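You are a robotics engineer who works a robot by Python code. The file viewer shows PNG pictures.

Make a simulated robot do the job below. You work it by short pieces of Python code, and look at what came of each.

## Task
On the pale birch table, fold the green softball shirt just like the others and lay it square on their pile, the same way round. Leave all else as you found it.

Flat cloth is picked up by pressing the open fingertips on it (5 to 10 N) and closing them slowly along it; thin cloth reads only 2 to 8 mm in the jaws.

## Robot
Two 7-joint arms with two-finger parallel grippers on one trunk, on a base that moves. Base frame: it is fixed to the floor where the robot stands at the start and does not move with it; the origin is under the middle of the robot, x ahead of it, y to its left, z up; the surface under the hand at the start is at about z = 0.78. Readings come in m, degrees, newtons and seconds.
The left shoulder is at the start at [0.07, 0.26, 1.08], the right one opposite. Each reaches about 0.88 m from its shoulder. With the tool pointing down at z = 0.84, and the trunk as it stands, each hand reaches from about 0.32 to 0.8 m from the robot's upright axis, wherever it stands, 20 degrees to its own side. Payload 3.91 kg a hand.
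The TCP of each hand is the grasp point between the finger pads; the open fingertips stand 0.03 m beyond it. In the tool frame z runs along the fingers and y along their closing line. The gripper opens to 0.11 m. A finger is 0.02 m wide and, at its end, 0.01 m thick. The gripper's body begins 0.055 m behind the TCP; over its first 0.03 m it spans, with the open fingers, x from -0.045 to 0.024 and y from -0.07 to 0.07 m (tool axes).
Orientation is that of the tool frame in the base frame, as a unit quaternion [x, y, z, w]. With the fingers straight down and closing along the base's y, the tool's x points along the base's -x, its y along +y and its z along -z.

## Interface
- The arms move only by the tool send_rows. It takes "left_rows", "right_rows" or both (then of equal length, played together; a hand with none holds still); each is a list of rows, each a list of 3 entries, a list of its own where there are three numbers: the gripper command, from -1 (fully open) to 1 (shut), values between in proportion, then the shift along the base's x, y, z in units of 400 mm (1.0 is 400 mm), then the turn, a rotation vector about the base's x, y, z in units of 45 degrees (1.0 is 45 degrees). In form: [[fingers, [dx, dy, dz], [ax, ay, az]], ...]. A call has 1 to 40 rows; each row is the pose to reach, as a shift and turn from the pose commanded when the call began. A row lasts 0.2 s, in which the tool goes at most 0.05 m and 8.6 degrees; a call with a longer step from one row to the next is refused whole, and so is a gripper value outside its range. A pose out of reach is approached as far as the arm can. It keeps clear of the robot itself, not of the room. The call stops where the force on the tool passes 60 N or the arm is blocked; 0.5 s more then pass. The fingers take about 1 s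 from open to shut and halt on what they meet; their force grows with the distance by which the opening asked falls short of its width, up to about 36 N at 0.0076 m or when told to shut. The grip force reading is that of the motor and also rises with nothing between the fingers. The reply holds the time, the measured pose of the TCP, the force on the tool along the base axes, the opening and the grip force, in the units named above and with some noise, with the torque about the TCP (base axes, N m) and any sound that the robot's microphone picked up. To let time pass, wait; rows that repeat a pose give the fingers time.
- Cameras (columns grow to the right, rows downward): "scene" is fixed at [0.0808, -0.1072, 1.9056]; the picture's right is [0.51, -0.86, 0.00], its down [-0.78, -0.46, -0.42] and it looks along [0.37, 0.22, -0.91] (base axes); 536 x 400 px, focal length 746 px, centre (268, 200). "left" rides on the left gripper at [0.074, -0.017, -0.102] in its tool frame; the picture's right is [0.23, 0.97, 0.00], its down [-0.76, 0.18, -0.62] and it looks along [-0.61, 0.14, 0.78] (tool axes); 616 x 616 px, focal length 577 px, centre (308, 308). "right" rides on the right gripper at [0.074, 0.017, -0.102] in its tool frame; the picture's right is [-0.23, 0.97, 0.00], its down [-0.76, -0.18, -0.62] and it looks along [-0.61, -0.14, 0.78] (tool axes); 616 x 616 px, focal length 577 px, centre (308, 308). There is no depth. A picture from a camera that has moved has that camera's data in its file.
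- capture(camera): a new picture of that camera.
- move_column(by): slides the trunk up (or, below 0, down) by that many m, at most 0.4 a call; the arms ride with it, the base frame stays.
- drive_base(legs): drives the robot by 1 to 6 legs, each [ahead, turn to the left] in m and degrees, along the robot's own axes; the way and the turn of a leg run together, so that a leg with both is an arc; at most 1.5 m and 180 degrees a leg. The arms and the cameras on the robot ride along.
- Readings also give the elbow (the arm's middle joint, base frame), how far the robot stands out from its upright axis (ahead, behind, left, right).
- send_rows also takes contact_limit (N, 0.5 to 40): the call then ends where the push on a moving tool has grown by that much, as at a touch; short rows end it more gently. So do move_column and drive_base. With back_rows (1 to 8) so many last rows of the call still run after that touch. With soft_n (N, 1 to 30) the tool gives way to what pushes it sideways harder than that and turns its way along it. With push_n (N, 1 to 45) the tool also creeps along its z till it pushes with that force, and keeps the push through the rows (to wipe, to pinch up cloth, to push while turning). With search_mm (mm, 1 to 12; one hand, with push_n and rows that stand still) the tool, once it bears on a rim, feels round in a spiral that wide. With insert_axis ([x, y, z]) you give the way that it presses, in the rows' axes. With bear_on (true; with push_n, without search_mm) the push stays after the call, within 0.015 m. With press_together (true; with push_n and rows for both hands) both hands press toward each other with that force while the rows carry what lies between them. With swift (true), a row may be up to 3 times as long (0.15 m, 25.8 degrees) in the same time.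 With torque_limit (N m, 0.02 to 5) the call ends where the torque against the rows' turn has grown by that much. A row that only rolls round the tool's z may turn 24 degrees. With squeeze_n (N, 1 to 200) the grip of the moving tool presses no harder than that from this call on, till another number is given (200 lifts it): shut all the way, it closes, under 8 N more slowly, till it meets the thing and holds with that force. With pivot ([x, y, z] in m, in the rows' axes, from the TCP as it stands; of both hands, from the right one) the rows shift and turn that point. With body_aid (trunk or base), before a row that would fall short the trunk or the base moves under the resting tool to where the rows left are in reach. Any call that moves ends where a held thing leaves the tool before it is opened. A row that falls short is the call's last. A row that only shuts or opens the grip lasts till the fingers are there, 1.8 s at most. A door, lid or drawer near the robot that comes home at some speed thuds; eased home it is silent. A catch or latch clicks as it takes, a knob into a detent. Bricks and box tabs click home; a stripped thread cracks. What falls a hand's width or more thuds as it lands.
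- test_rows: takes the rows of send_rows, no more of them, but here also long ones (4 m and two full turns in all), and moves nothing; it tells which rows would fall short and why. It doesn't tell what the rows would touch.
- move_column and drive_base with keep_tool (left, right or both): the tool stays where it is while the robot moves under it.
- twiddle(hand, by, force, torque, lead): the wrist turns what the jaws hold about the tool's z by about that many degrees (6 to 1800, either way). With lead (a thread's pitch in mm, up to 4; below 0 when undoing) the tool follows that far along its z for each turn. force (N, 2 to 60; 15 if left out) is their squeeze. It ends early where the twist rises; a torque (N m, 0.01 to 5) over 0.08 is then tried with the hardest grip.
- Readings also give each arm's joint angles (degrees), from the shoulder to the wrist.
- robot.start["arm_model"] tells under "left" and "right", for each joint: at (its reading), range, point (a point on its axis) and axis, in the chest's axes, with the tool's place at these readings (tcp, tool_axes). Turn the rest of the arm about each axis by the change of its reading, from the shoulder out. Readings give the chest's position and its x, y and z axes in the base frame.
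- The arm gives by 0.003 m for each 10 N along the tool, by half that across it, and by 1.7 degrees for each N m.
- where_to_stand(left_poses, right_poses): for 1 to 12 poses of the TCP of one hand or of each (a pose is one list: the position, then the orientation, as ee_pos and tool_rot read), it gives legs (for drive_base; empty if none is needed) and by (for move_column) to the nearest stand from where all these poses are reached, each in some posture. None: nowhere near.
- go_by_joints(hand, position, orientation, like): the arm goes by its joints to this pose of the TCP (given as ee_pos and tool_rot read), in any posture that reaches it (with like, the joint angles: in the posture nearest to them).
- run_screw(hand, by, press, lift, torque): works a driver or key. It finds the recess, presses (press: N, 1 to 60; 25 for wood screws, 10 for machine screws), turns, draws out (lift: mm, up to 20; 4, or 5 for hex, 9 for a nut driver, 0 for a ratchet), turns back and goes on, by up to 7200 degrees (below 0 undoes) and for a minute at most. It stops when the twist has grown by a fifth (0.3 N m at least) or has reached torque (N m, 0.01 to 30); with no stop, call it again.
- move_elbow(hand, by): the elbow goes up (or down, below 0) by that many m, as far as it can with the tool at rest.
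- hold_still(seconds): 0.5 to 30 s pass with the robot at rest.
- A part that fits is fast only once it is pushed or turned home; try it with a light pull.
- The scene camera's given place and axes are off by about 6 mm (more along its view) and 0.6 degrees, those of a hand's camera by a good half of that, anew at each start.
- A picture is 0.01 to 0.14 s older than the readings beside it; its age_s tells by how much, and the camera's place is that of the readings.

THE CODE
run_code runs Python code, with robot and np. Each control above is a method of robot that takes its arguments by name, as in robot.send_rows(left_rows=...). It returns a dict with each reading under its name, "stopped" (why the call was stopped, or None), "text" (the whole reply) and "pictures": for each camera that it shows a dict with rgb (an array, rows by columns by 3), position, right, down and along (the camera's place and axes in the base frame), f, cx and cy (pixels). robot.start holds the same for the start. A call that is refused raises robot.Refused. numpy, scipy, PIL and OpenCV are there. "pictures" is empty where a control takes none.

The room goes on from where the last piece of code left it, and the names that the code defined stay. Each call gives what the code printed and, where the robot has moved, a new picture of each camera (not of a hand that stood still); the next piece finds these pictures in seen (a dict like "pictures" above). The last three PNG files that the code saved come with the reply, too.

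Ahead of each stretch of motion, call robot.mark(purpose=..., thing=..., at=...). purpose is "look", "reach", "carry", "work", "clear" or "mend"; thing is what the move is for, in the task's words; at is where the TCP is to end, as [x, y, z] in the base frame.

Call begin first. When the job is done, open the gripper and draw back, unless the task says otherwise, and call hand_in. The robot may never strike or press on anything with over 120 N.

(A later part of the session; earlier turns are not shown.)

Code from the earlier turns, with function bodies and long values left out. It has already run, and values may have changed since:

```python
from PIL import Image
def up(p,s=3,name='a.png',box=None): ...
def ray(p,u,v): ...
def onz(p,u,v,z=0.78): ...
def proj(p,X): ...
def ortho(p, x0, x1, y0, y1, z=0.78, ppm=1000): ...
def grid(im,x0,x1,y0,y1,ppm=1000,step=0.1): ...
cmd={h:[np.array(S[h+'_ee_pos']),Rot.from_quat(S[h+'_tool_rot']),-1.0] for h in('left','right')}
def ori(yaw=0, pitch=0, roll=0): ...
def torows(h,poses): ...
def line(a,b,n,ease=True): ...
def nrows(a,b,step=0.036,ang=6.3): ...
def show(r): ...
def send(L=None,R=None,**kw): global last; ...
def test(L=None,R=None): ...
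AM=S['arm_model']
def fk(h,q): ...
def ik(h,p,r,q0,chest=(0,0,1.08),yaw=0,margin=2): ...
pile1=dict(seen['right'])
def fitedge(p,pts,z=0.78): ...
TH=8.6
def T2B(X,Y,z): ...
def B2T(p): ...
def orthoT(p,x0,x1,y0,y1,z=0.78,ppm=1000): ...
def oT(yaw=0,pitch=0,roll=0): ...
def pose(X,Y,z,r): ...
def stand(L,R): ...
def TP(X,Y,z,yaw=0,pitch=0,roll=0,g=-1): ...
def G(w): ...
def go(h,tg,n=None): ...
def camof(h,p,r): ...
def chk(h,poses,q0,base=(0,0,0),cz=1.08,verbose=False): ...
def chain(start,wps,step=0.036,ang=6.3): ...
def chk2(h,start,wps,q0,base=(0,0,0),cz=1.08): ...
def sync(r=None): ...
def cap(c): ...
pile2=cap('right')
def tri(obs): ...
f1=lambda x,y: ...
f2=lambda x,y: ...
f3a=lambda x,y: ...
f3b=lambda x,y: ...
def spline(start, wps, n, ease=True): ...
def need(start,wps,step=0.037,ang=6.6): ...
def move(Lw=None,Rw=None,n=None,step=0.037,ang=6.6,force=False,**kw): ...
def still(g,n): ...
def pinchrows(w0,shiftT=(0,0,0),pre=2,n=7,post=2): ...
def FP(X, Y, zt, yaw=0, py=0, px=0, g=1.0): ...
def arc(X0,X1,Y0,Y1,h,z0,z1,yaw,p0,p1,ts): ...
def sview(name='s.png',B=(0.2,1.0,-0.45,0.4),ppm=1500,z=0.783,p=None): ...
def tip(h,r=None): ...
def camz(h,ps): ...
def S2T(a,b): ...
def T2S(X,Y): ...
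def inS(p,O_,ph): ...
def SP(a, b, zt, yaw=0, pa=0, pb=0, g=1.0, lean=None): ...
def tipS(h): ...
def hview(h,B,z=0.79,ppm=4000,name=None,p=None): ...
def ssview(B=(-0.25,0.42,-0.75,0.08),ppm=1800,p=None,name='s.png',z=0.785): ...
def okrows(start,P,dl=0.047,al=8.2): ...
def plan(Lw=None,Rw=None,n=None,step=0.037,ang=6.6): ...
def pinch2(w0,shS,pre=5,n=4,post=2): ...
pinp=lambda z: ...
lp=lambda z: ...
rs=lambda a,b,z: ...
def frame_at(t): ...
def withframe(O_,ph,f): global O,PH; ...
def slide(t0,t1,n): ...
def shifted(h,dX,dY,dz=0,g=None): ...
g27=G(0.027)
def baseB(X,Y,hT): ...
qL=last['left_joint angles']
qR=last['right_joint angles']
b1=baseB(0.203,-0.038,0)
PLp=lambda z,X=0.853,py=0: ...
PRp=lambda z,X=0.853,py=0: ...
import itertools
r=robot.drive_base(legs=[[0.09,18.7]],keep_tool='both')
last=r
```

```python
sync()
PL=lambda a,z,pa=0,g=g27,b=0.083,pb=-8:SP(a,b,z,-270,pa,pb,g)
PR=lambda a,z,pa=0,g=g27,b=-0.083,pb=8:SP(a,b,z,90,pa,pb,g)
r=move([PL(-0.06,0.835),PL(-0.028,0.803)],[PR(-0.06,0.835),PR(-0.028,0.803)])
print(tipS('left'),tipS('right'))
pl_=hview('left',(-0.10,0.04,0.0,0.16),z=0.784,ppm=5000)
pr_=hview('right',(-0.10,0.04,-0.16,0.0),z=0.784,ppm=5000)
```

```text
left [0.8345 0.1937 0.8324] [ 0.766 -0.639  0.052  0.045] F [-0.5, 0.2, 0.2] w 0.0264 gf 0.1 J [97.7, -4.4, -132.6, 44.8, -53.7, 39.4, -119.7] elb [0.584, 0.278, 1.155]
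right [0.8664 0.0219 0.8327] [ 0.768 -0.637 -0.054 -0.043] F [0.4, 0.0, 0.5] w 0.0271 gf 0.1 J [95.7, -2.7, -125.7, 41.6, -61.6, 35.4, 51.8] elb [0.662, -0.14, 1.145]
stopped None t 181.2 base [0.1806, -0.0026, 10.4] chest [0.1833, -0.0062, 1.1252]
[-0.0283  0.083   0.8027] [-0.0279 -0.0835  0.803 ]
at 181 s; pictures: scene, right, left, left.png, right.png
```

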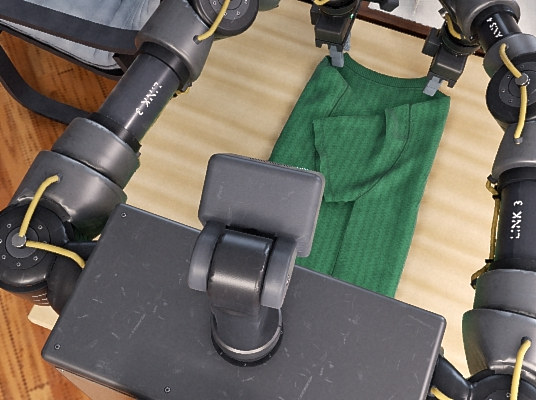

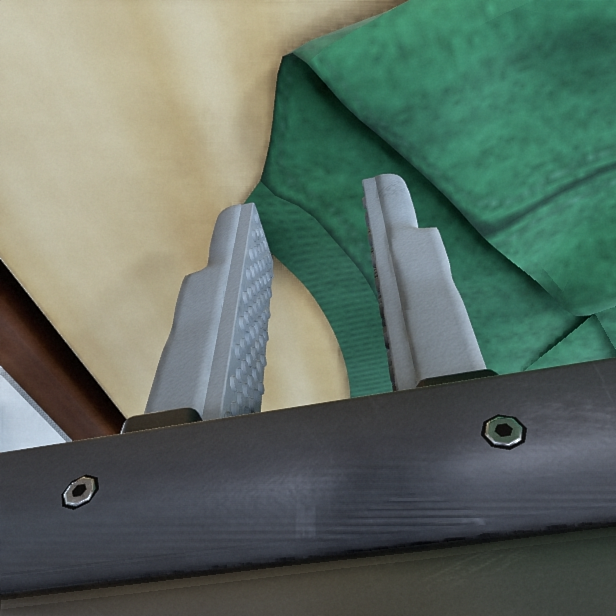

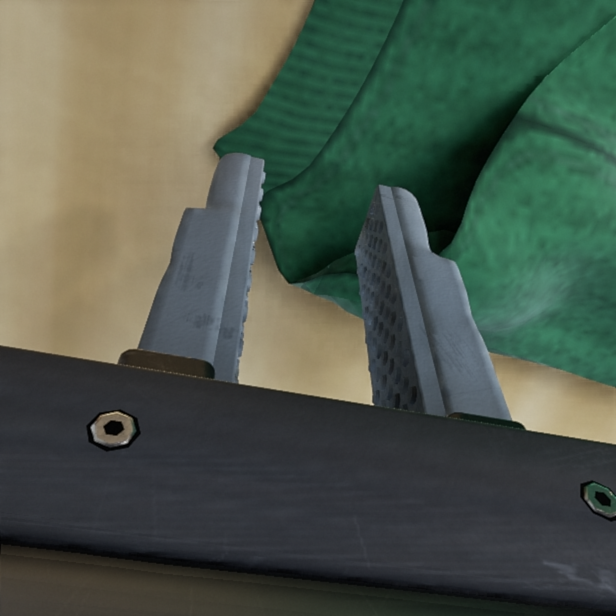

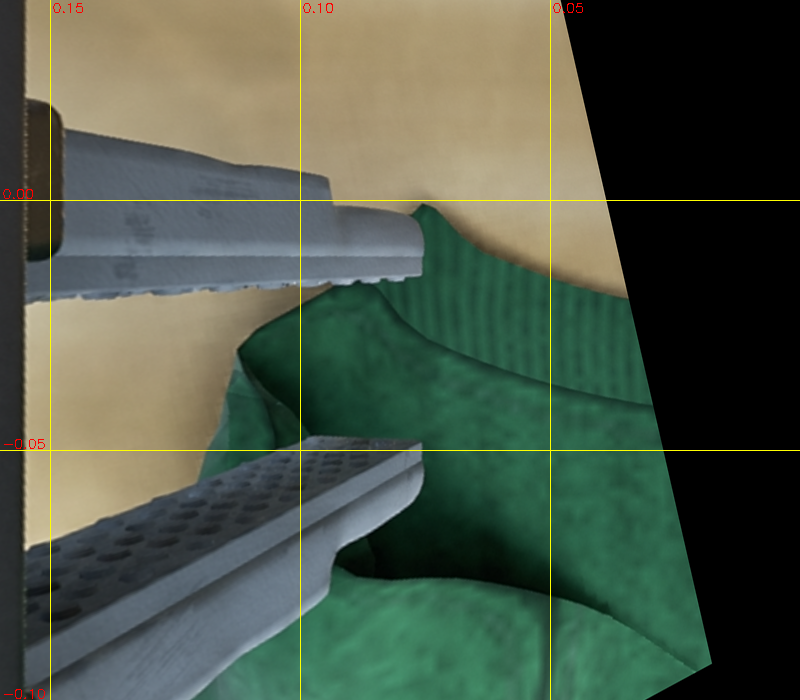

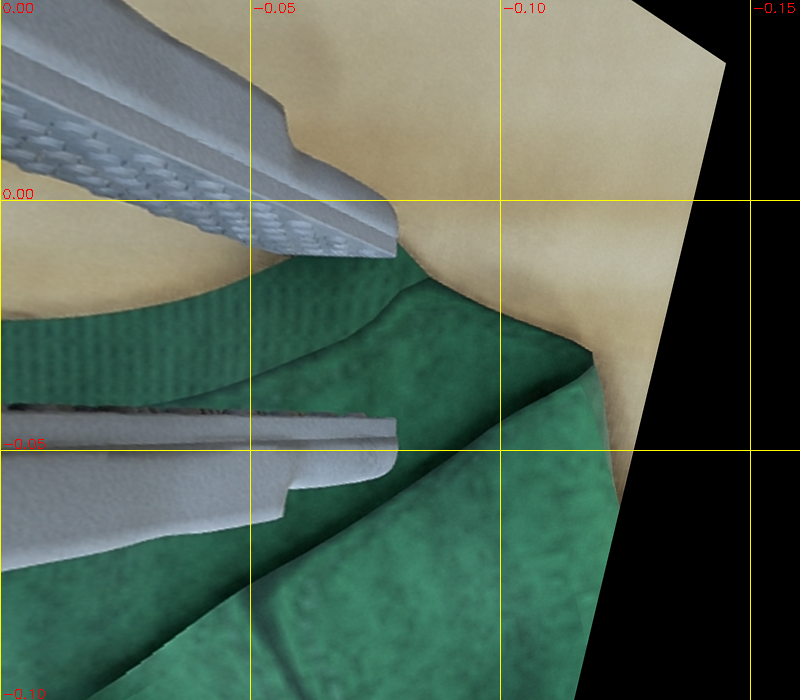

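```python
r=move([PL(-0.0262,0.7855,b=0.072)],[PR(-0.0255,0.7855,b=-0.071)],n=3)
rows=pinch2(0.027,(-0.011,0),pre=5,n=4,post=2)
r=robot.send_rows(left_rows=rows,right_rows=rows,push_n=7); last=r; show(r); sync(); cmd['left'][2]=1; cmd['right'][2]=1
print(tipS('left'),tipS('right'))
```

```text
left [0.8382 0.183  0.8147] [ 0.766 -0.639  0.052  0.045] F [-0.3, 0.0, 0.5] w 0.0264 gf 0.0 J [95.2, -6.9, -134.4, 40.9, -52.4, 40.5, -119.3] elb [0.585, 0.263, 1.138]
right [0.8658 0.0348 0.8156] [ 0.767 -0.638 -0.052 -0.043] F [0.3, -0.3, 0.3] w 0.0271 gf 0.1 J [93.4, -5.6, -127.7, 37.3, -60.3, 36.8, 52.0] elb [0.656, -0.122, 1.129]
stopped None t 182.4 base [0.1806, -0.0026, 10.4] chest [0.1834, -0.006, 1.1251]
left [0.8289 0.1801 0.813 ] [ 0.766 -0.638  0.054  0.044] F [1.3, 0.7, 7.4] w 0.0 gf 11.4 J [95.9, -4.8, -131.5, 45.9, -52.8, 36.4, -118.0] elb [0.585, 0.275, 1.143]
right [0.8557 0.0332 0.8134] [ 0.767 -0.638 -0.051 -0.047] F [1.8, 0.4, 6.2] w 0.0 gf 28.1 J [93.8, -2.6, -123.3, 43.7, -61.0, 30.9, 53.6] elb [0.662, -0.14, 1.133]
stopped None t 184.8 base [0.1806, -0.0026, 10.4] chest [0.1825, -0.0063, 1.1251]
[-0.0361  0.0707  0.7833] [-0.0361 -0.0704  0.7837]
at 185 s; pictures: scene, right, left
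```

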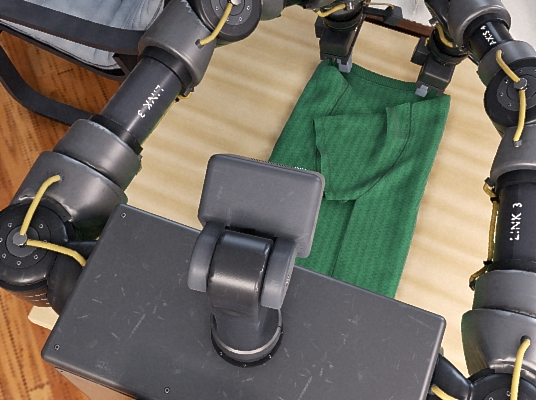

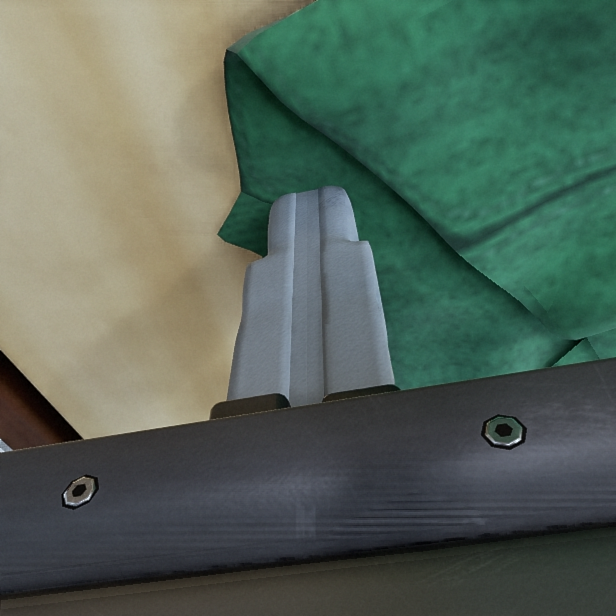

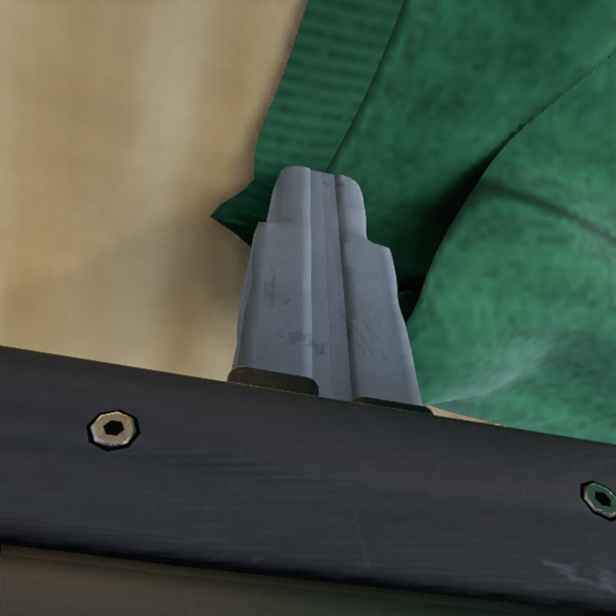

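```python
pl_=hview('left',(-0.10,0.04,0.0,0.16),z=0.784,ppm=5000)
pr_=hview('right',(-0.10,0.04,-0.16,0.0),z=0.784,ppm=5000)
ps=ssview(B=(-0.35,0.05,-0.2,0.2),ppm=2400)
```

```text
at 185 s; pictures: left.png, right.png, s.png
```

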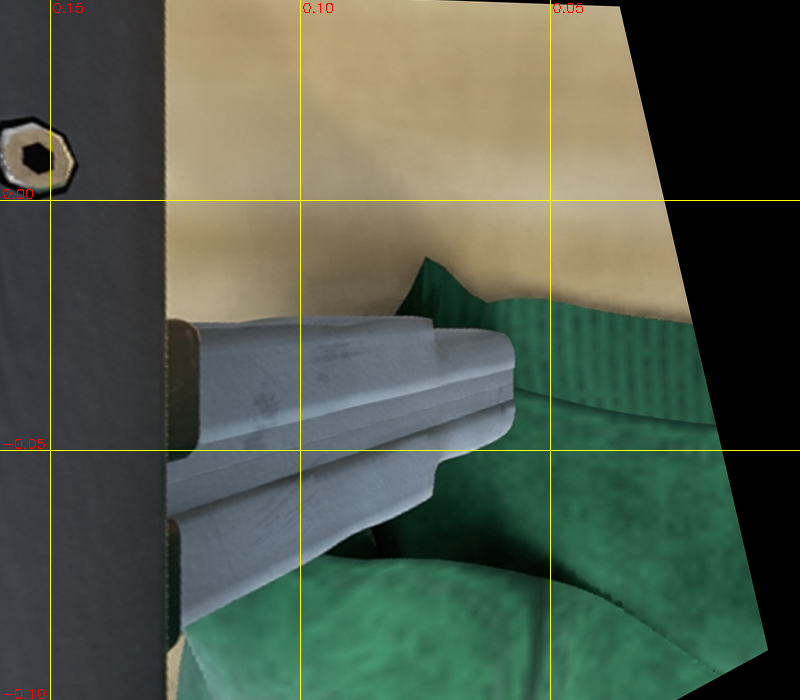

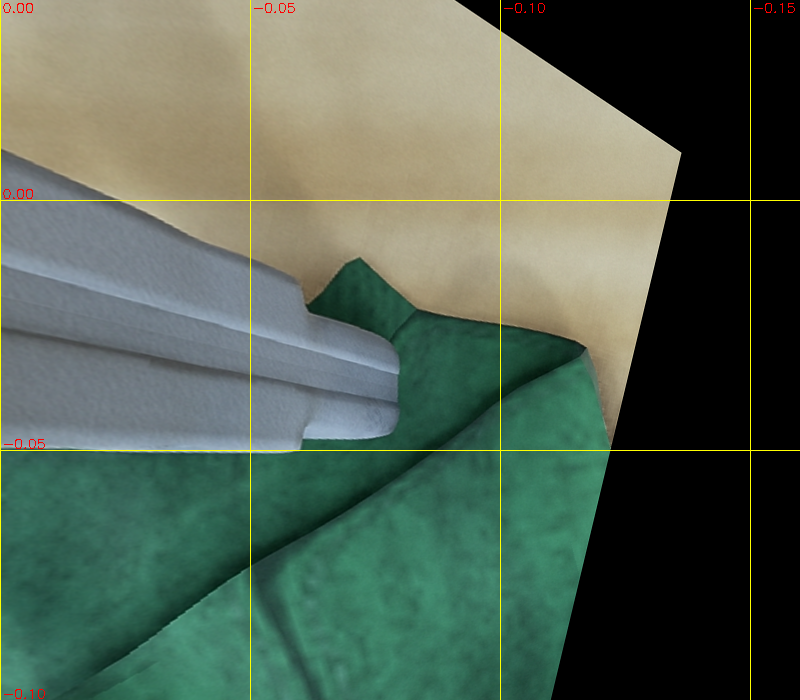

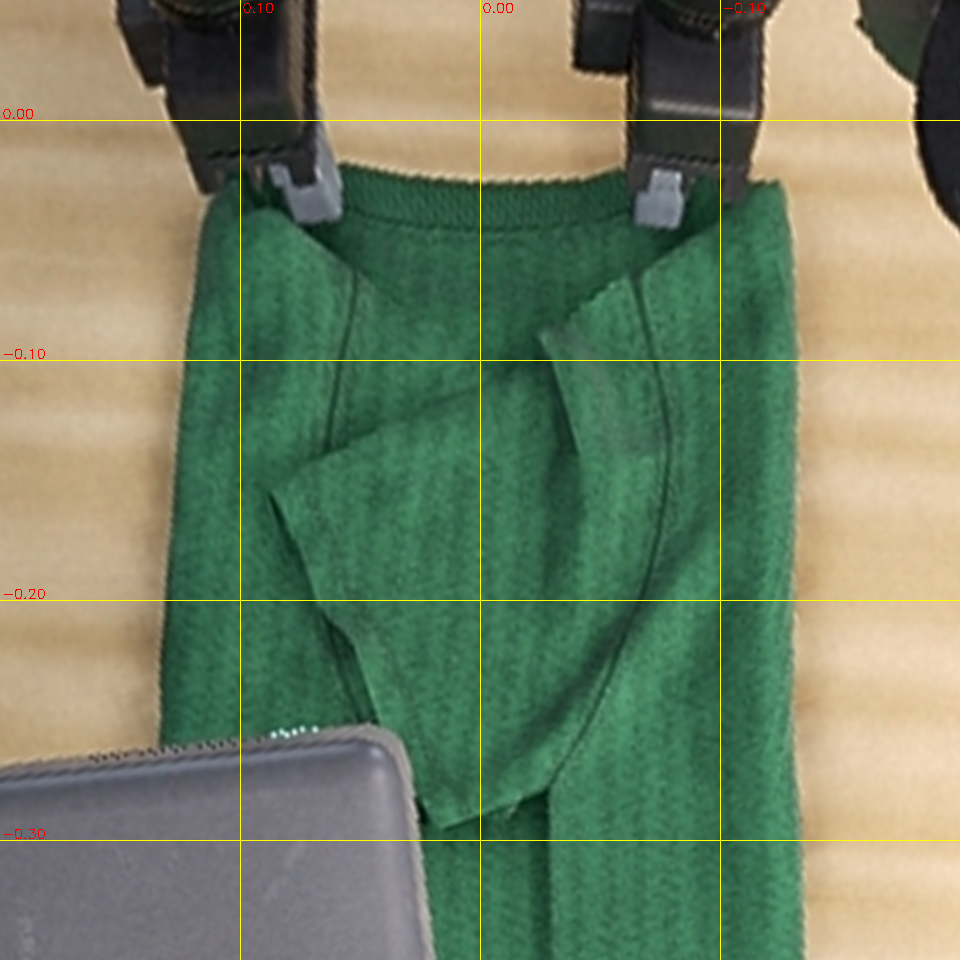

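```python
g38=G(0.039)
robot.mark(purpose="mend",thing="green softball shirt (collar pinch missed)",at=T2B(0.848,0.055,0.812).tolist())
r=move([PL(-0.037,0.795,-1,g=G(0.012),b=0.073),PL(-0.038,0.803,-3,g=g38,b=0.075)],[PR(-0.037,0.795,-1,g=G(0.012),b=-0.072),PR(-0.038,0.803,-3,g=g38,b=-0.074)],n=4)
print(tipS('left'),tipS('right'))
pl_=hview('left',(-0.10,0.04,0.0,0.16),z=0.784,ppm=5000)
pr_=hview('right',(-0.10,0.04,-0.16,0.0),z=0.784,ppm=5000)
```

```text
left [0.8264 0.1837 0.8287] [ 0.768 -0.636  0.036  0.065] F [-0.3, -0.1, 0.1] w 0.0389 gf 0.1 J [97.1, -6.3, -134.3, 42.7, -54.5, 43.6, -119.4] elb [0.584, 0.266, 1.15]
right [0.8563 0.0293 0.8292] [ 0.765 -0.64  -0.075 -0.022] F [0.3, 0.2, 0.3] w 0.0389 gf 0.1 J [94.7, -5.8, -128.5, 36.7, -63.3, 41.5, 50.6] elb [0.656, -0.121, 1.136]
stopped None t 186.2 base [0.1806, -0.0026, 10.4] chest [0.1834, -0.0061, 1.1251]
[-0.0396  0.0747  0.799 ] [-0.0382 -0.0741  0.7996]
at 186 s; pictures: scene, right, left, left.png, right.png
```

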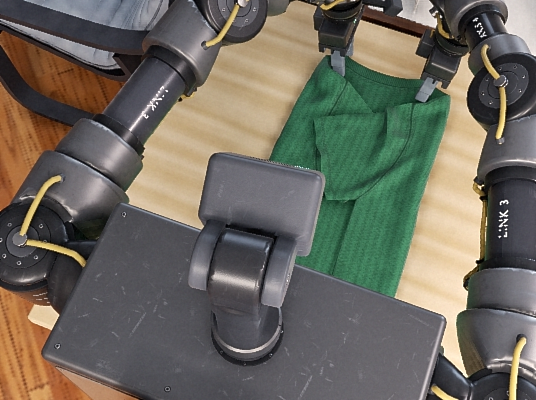

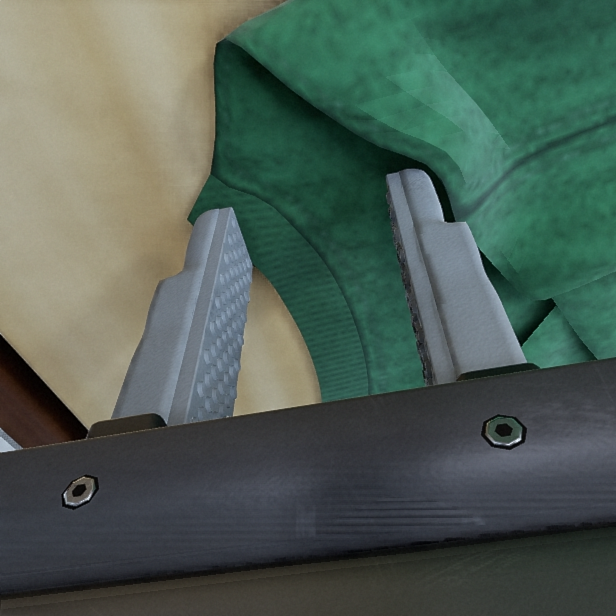

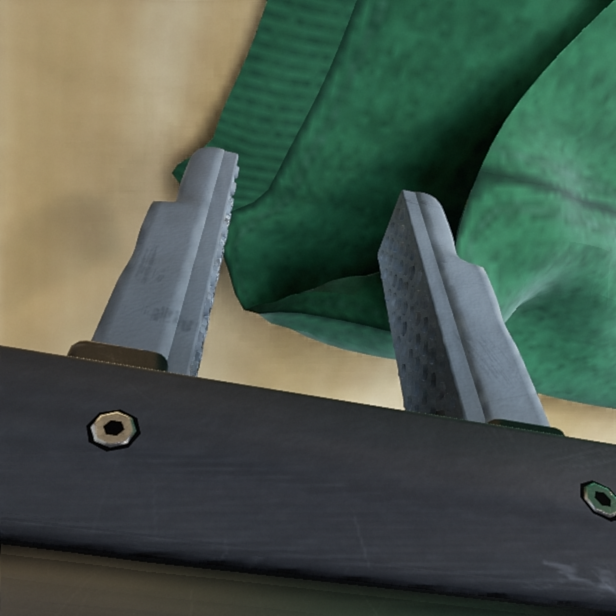

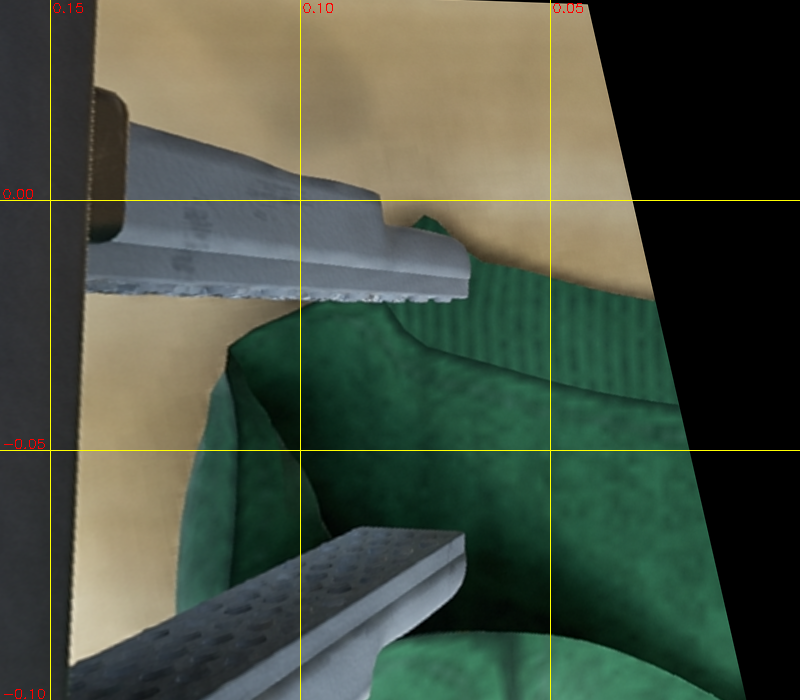

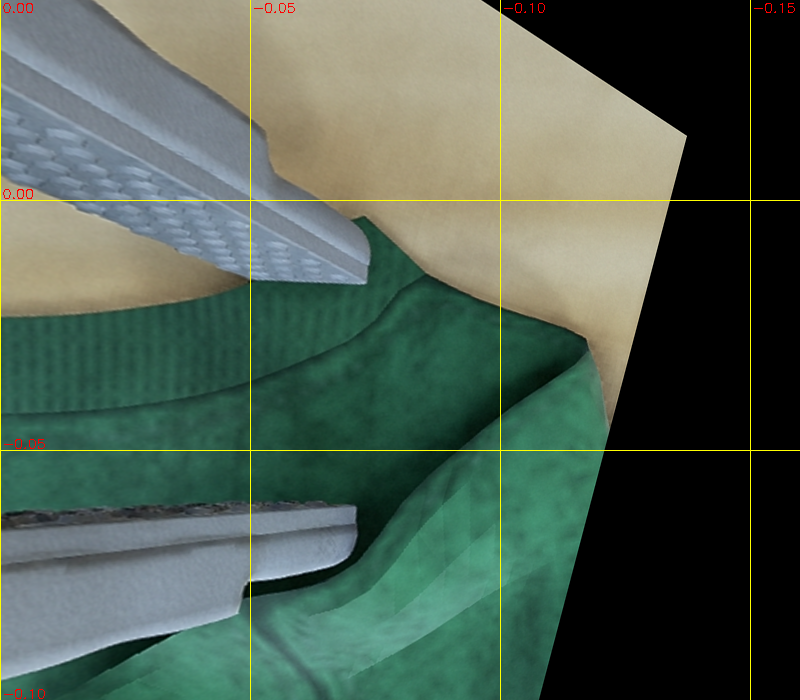

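```python
robot.mark(purpose="reach",thing="green softball shirt (collar tips)",at=T2B(0.835,0.055,0.812).tolist())
r=move([PL(-0.0385,0.786,-0.5,g=g38,b=0.074)],[PR(-0.0385,0.786,-0.5,g=g38,b=-0.073)],n=3)
rows=pinch2(0.039,(-0.015,0),pre=4,n=8,post=2)
r=robot.send_rows(left_rows=rows,right_rows=rows,push_n=7); last=r; show(r); sync(); cmd['left'][2]=1; cmd['right'][2]=1
print(tipS('left'),tipS('right'))
```

```text
left [0.8248 0.183  0.8133] [ 0.767 -0.637  0.052  0.048] F [-0.2, -0.4, 1.7] w 0.0389 gf 0.2 J [96.2, -3.8, -130.8, 47.6, -53.0, 35.8, -117.8] elb [0.584, 0.282, 1.146]
right [0.8538 0.0306 0.8135] [ 0.766 -0.639 -0.06  -0.039] F [1.1, -0.9, 3.3] w 0.0389 gf 0.1 J [93.5, -2.9, -123.3, 42.2, -62.1, 32.7, 52.3] elb [0.661, -0.138, 1.131]
stopped None t 187.3 base [0.1806, -0.0026, 10.4] chest [0.1826, -0.0061, 1.1252]
left [0.8105 0.1797 0.8131] [ 0.767 -0.638  0.05   0.046] F [1.0, 0.1, 6.0] w 0.0022 gf 35.9 J [97.2, -1.5, -128.1, 54.2, -53.6, 31.4, -115.7] elb [0.583, 0.296, 1.154]
right [0.8396 0.0286 0.8136] [ 0.766 -0.639 -0.059 -0.041] F [1.1, -0.4, 6.9] w 0.0037 gf 4.7 J [94.1, 0.8, -118.8, 50.6, -62.8, 26.5, 55.3] elb [0.667, -0.16, 1.137]
stopped None t 190.3 base [0.1806, -0.0026, 10.4] chest [0.1824, -0.0059, 1.1251]
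[-0.0545  0.0736  0.7834] [-0.0534 -0.0719  0.7839]
at 190 s; pictures: scene, right, left
```

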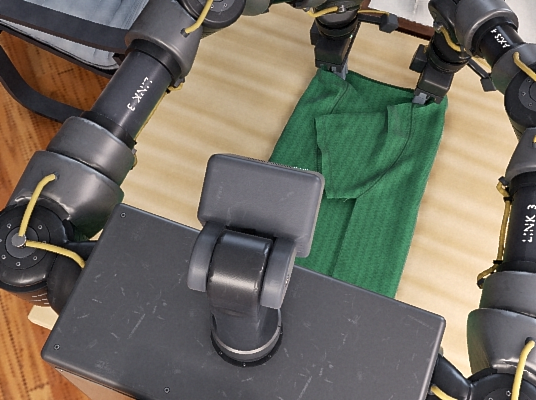

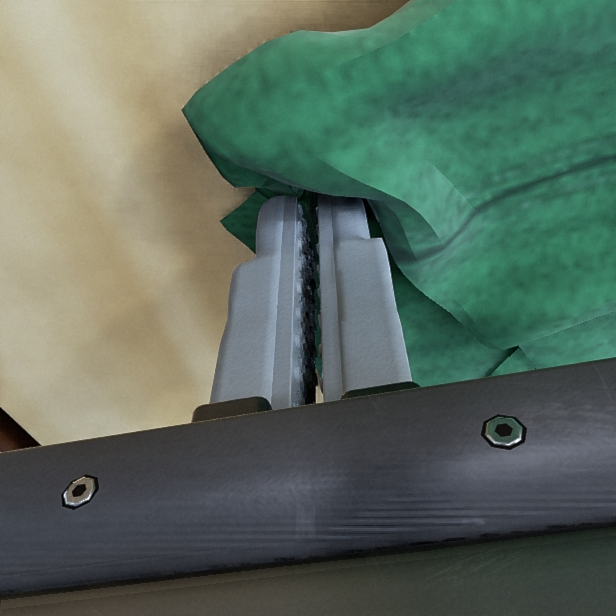

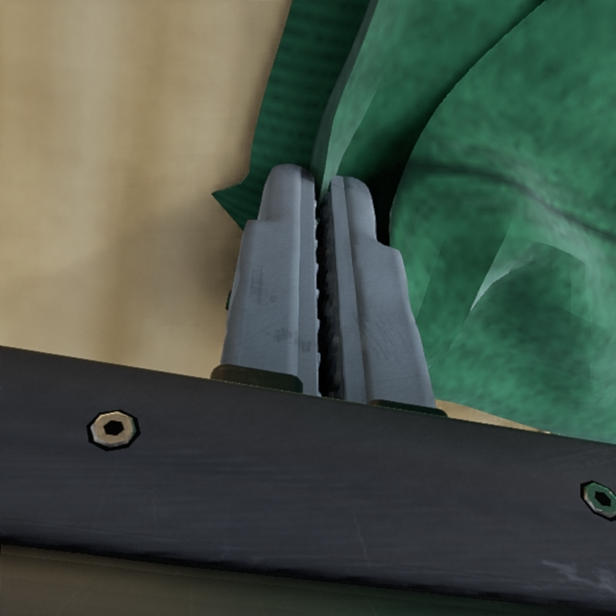

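```python
robot.mark(purpose="work",thing="green softball shirt (fold in half)",at=T2B(0.19,0.03,0.80).tolist())
bl,br=0.0745,-0.073
r=move([PL(-0.062,0.81,5,1,bl),PL(-0.095,0.855,20,1,bl),PL(-0.15,0.885,35,1,bl)],[PR(-0.062,0.81,5,1,br),PR(-0.095,0.855,20,1,br),PR(-0.15,0.885,35,1,br)],n=9)
print(tipS('left'),tipS('right'))
ps=cap('scene'); up(ps,3,'a.png',box=(220,20,536,300))
```

```text
left [0.6996 0.1605 0.9058] [ 0.717 -0.626  0.243 -0.184] F [-0.3, -0.5, -0.3] w 0.0022 gf 36.1 J [112.2, 10.8, -119.0, 118.9, -58.7, -27.6, -77.8] elb [0.546, 0.3691, 1.254]
right [0.7269 0.0069 0.9061] [ 0.745 -0.593  0.141 -0.272] F [0.5, -0.1, 1.1] w 0.0022 gf 36.0 J [106.1, 15.5, -110.2, 119.8, -68.0, -29.9, 99.9] elb [0.667, -0.257, 1.218]
stopped None t 192.6 base [0.1806, -0.0026, 10.4] chest [0.1835, -0.0062, 1.125]
[-0.15    0.0745  0.8814] [-0.1508 -0.073   0.8817]
at 193 s; pictures: scene, right, left, a.png
```

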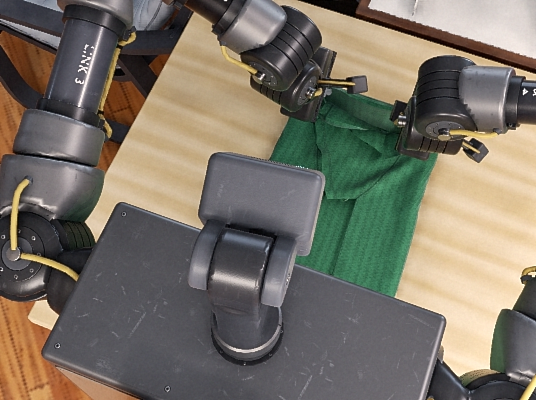

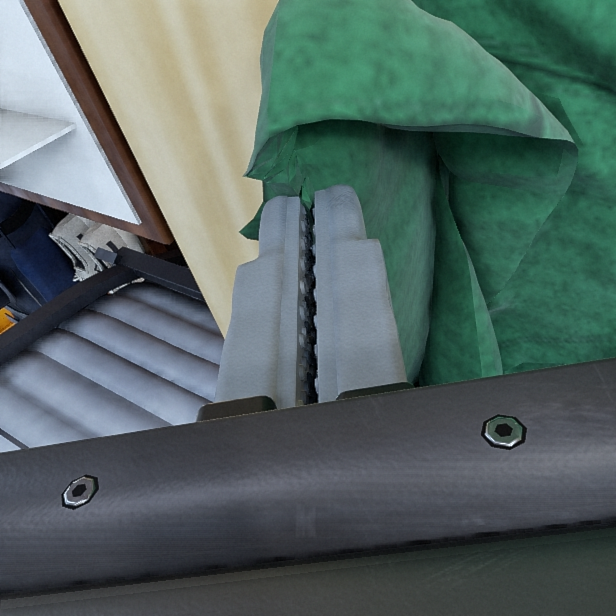

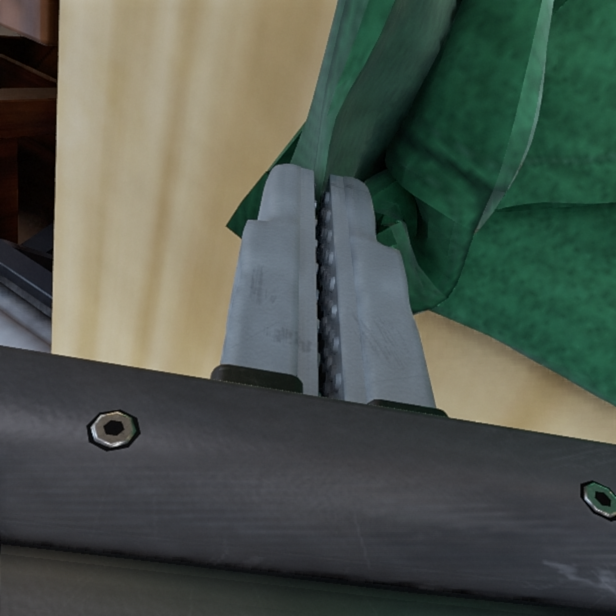

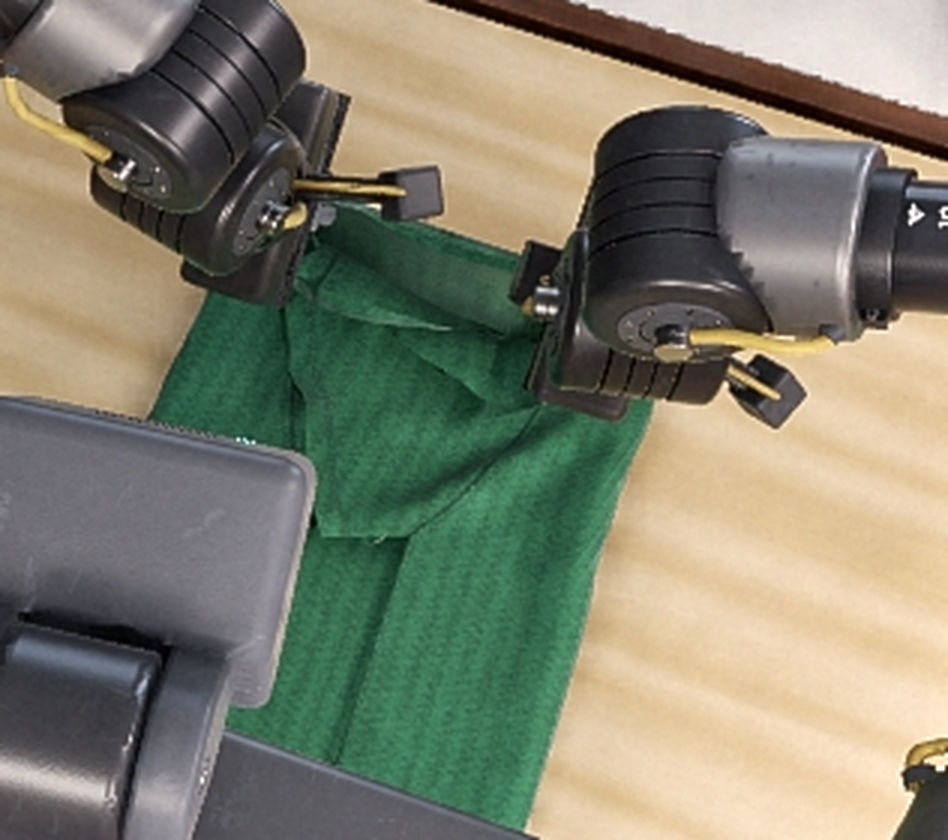

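```python
r=robot.drive_base(legs=[[-0.20,0]]); last=r; show(r); sync()
print(tipS('left'),tipS('right'))
ps=cap('scene'); up(ps,3,'a.png',box=(200,60,500,360))
ps=sview('s.png',B=(0.2,0.95,-0.3,0.25),ppm=1300,z=0.79,p=ps)
```

```text
left [0.5031 0.1251 0.9048] [ 0.718 -0.626  0.242 -0.186] F [-0.3, -0.4, -0.4] w 0.0022 gf 36.0 J [112.2, 10.6, -119.1, 118.9, -58.8, -27.8, -77.7] elb [0.35, 0.333, 1.253]
right [ 0.531  -0.0286  0.9054] [ 0.745 -0.593  0.14  -0.272] F [0.5, 0.0, 1.0] w 0.0022 gf 36.2 J [106.1, 15.5, -110.2, 119.8, -68.0, -29.9, 99.8] elb [0.47, -0.292, 1.218]
stopped None t 195.1 base [-0.0129, -0.0454, 10.3] chest [-0.0124, -0.042, 1.125]
[-0.3496  0.0753  0.8804] [-0.3499 -0.0725  0.881 ]
at 195 s; pictures: scene, right, left, a.png, s.png
```

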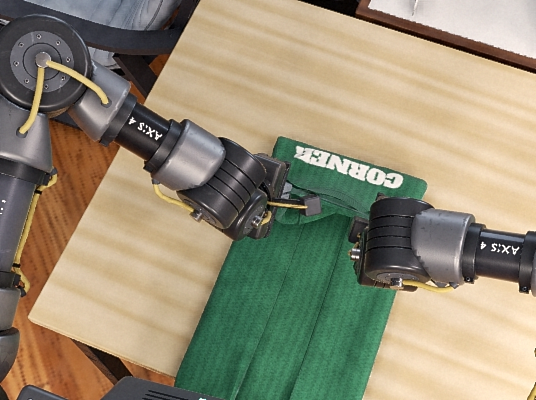

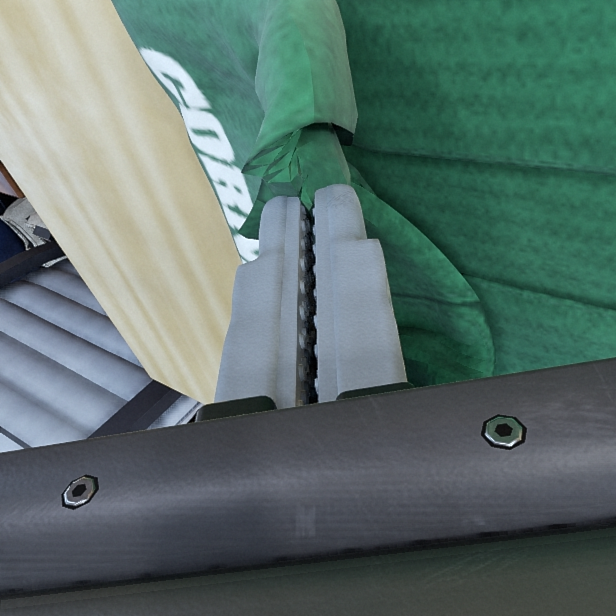

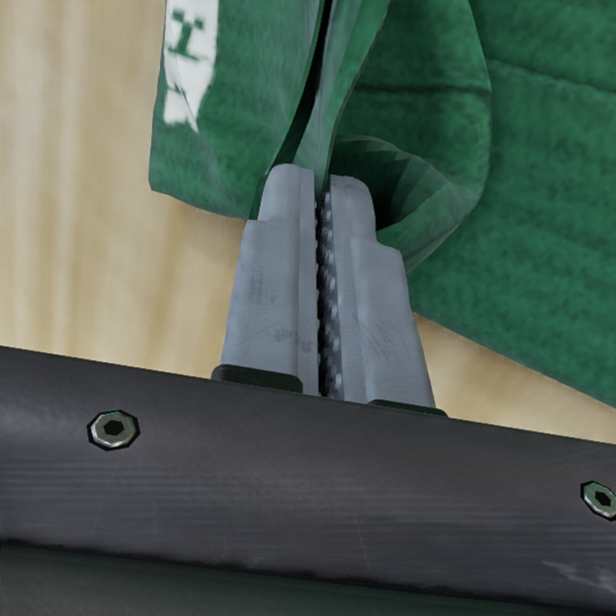

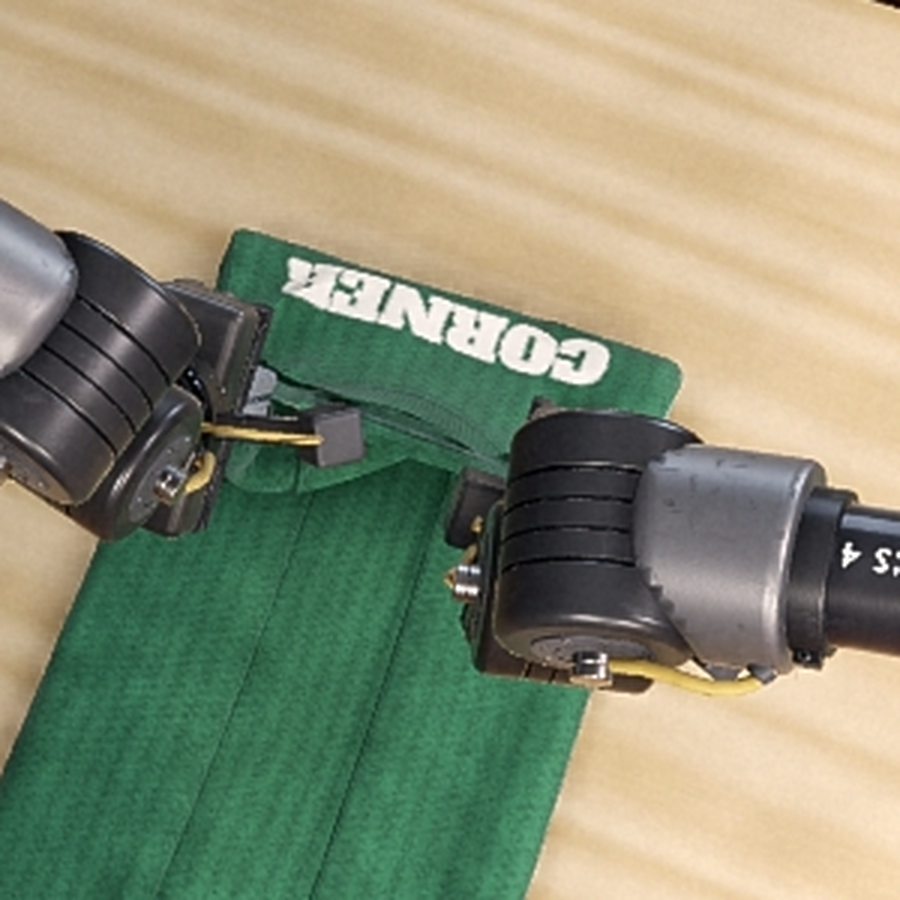

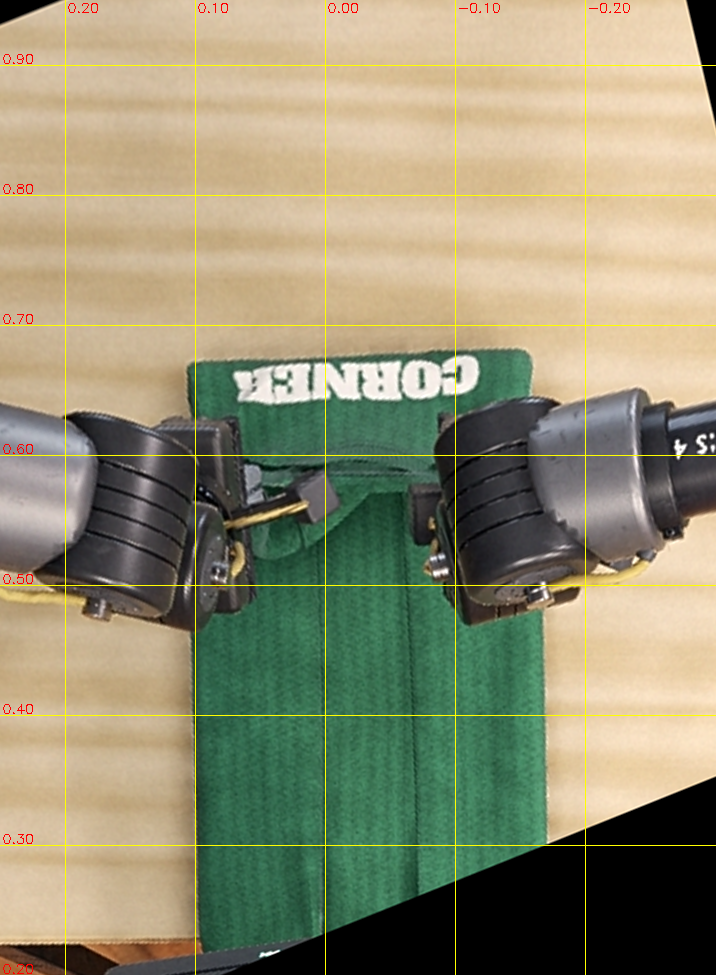

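```python
r=robot.drive_base(legs=[[-0.23,0]]); last=r; show(r); sync()
print(tipS('left'),tipS('right'),tip('left'),tip('right'))
ps=cap('scene'); up(ps,3,'a.png',box=(120,150,440,400))
ps=sview('s.png',B=(0.1,0.7,-0.3,0.25),ppm=1600,z=0.79,p=ps)
```

```text
left [0.2782 0.0842 0.9058] [ 0.717 -0.626  0.243 -0.186] F [-0.4, -0.6, -0.3] w 0.0022 gf 35.8 J [112.2, 10.6, -119.1, 118.9, -58.8, -27.8, -77.6] elb [0.126, 0.292, 1.253]
right [ 0.3062 -0.0695  0.9064] [ 0.745 -0.592  0.141 -0.273] F [0.6, 0.0, 1.3] w 0.0022 gf 36.2 J [106.1, 15.5, -110.2, 119.8, -68.0, -29.9, 99.9] elb [0.247, -0.333, 1.218]
stopped None t 197.4 base [-0.2356, -0.0834, 10.4] chest [-0.2375, -0.0834, 1.125]
[-0.5782  0.0756  0.8814] [-0.5783 -0.0722  0.8821] [0.3047 0.0379 0.8814] [ 0.3093 -0.1098  0.8821]
at 198 s; pictures: scene, right, left, a.png, s.png
```

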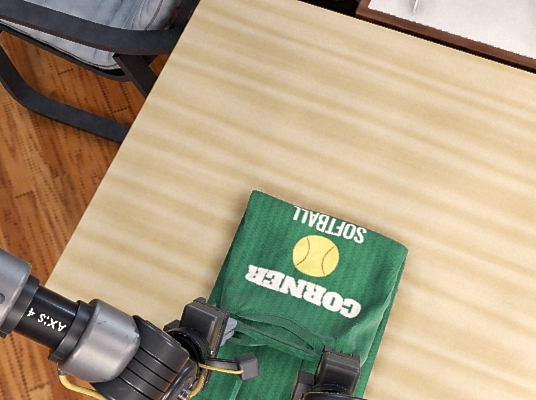

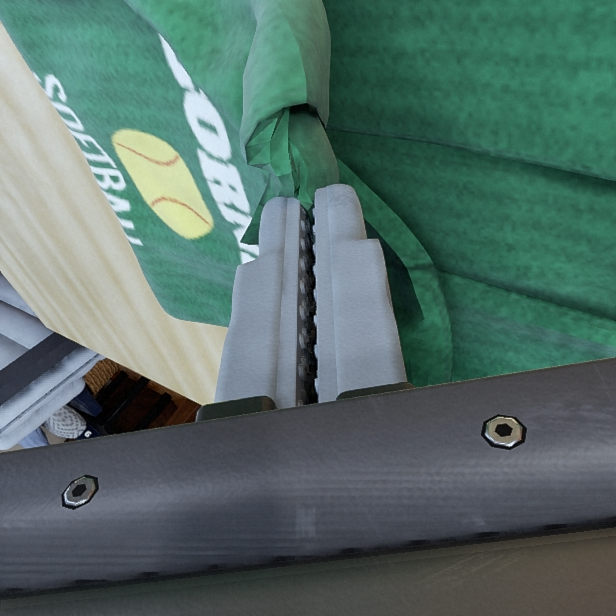

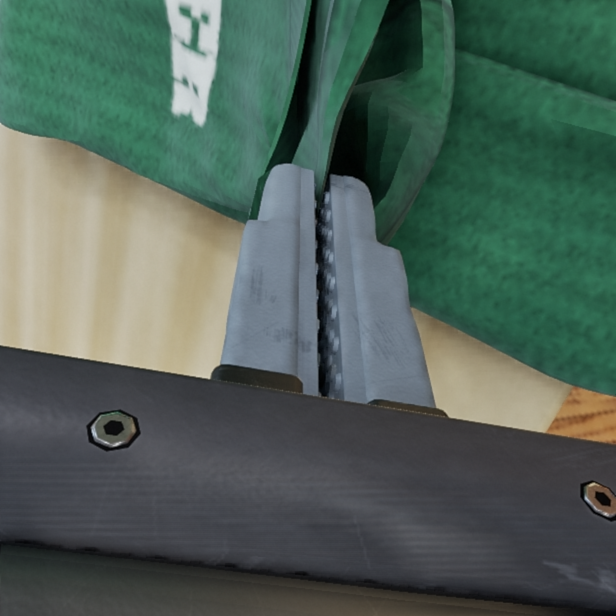

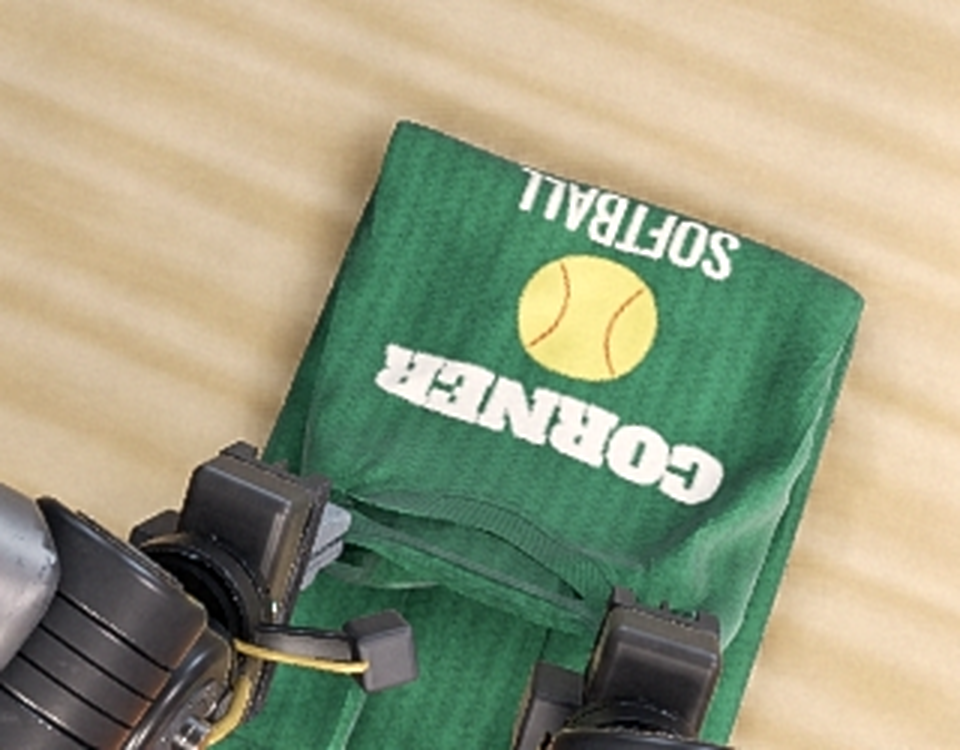

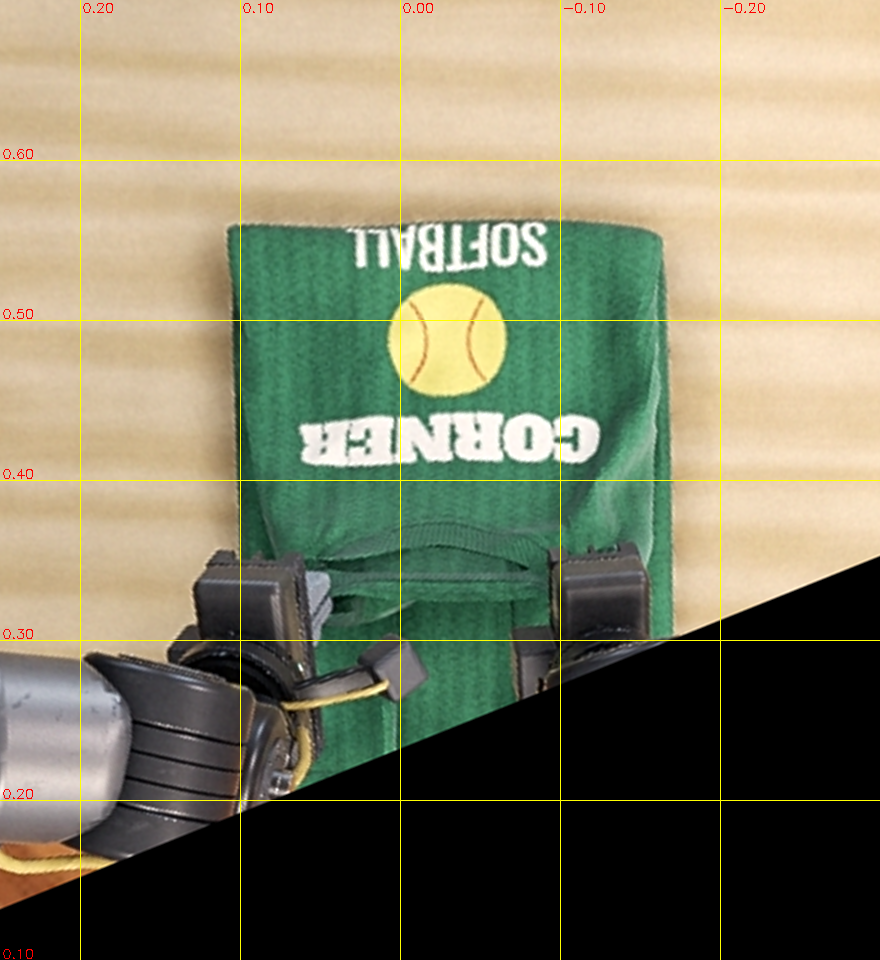

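```python
B=(0.53,0.97,-0.85,-0.45)
ims=[grid(orthoT(p,*B,z=0.833,ppm=1600),*B,ppm=1600,step=0.05) for p in(pile1,pile2)]
Image.fromarray(np.hstack(ims)).save('a.png')
pl_=cap('left'); pr_=cap('right')
B=(0.12,0.62,-0.25,0.2)
ims=[grid(orthoT(p,*B,z=0.785,ppm=1500),*B,ppm=1500,step=0.05) for p in(pl_,pr_)]
Image.fromarray(np.hstack(ims)).save('b.png')
```

```text
at 198 s; pictures: a.png, b.png
```

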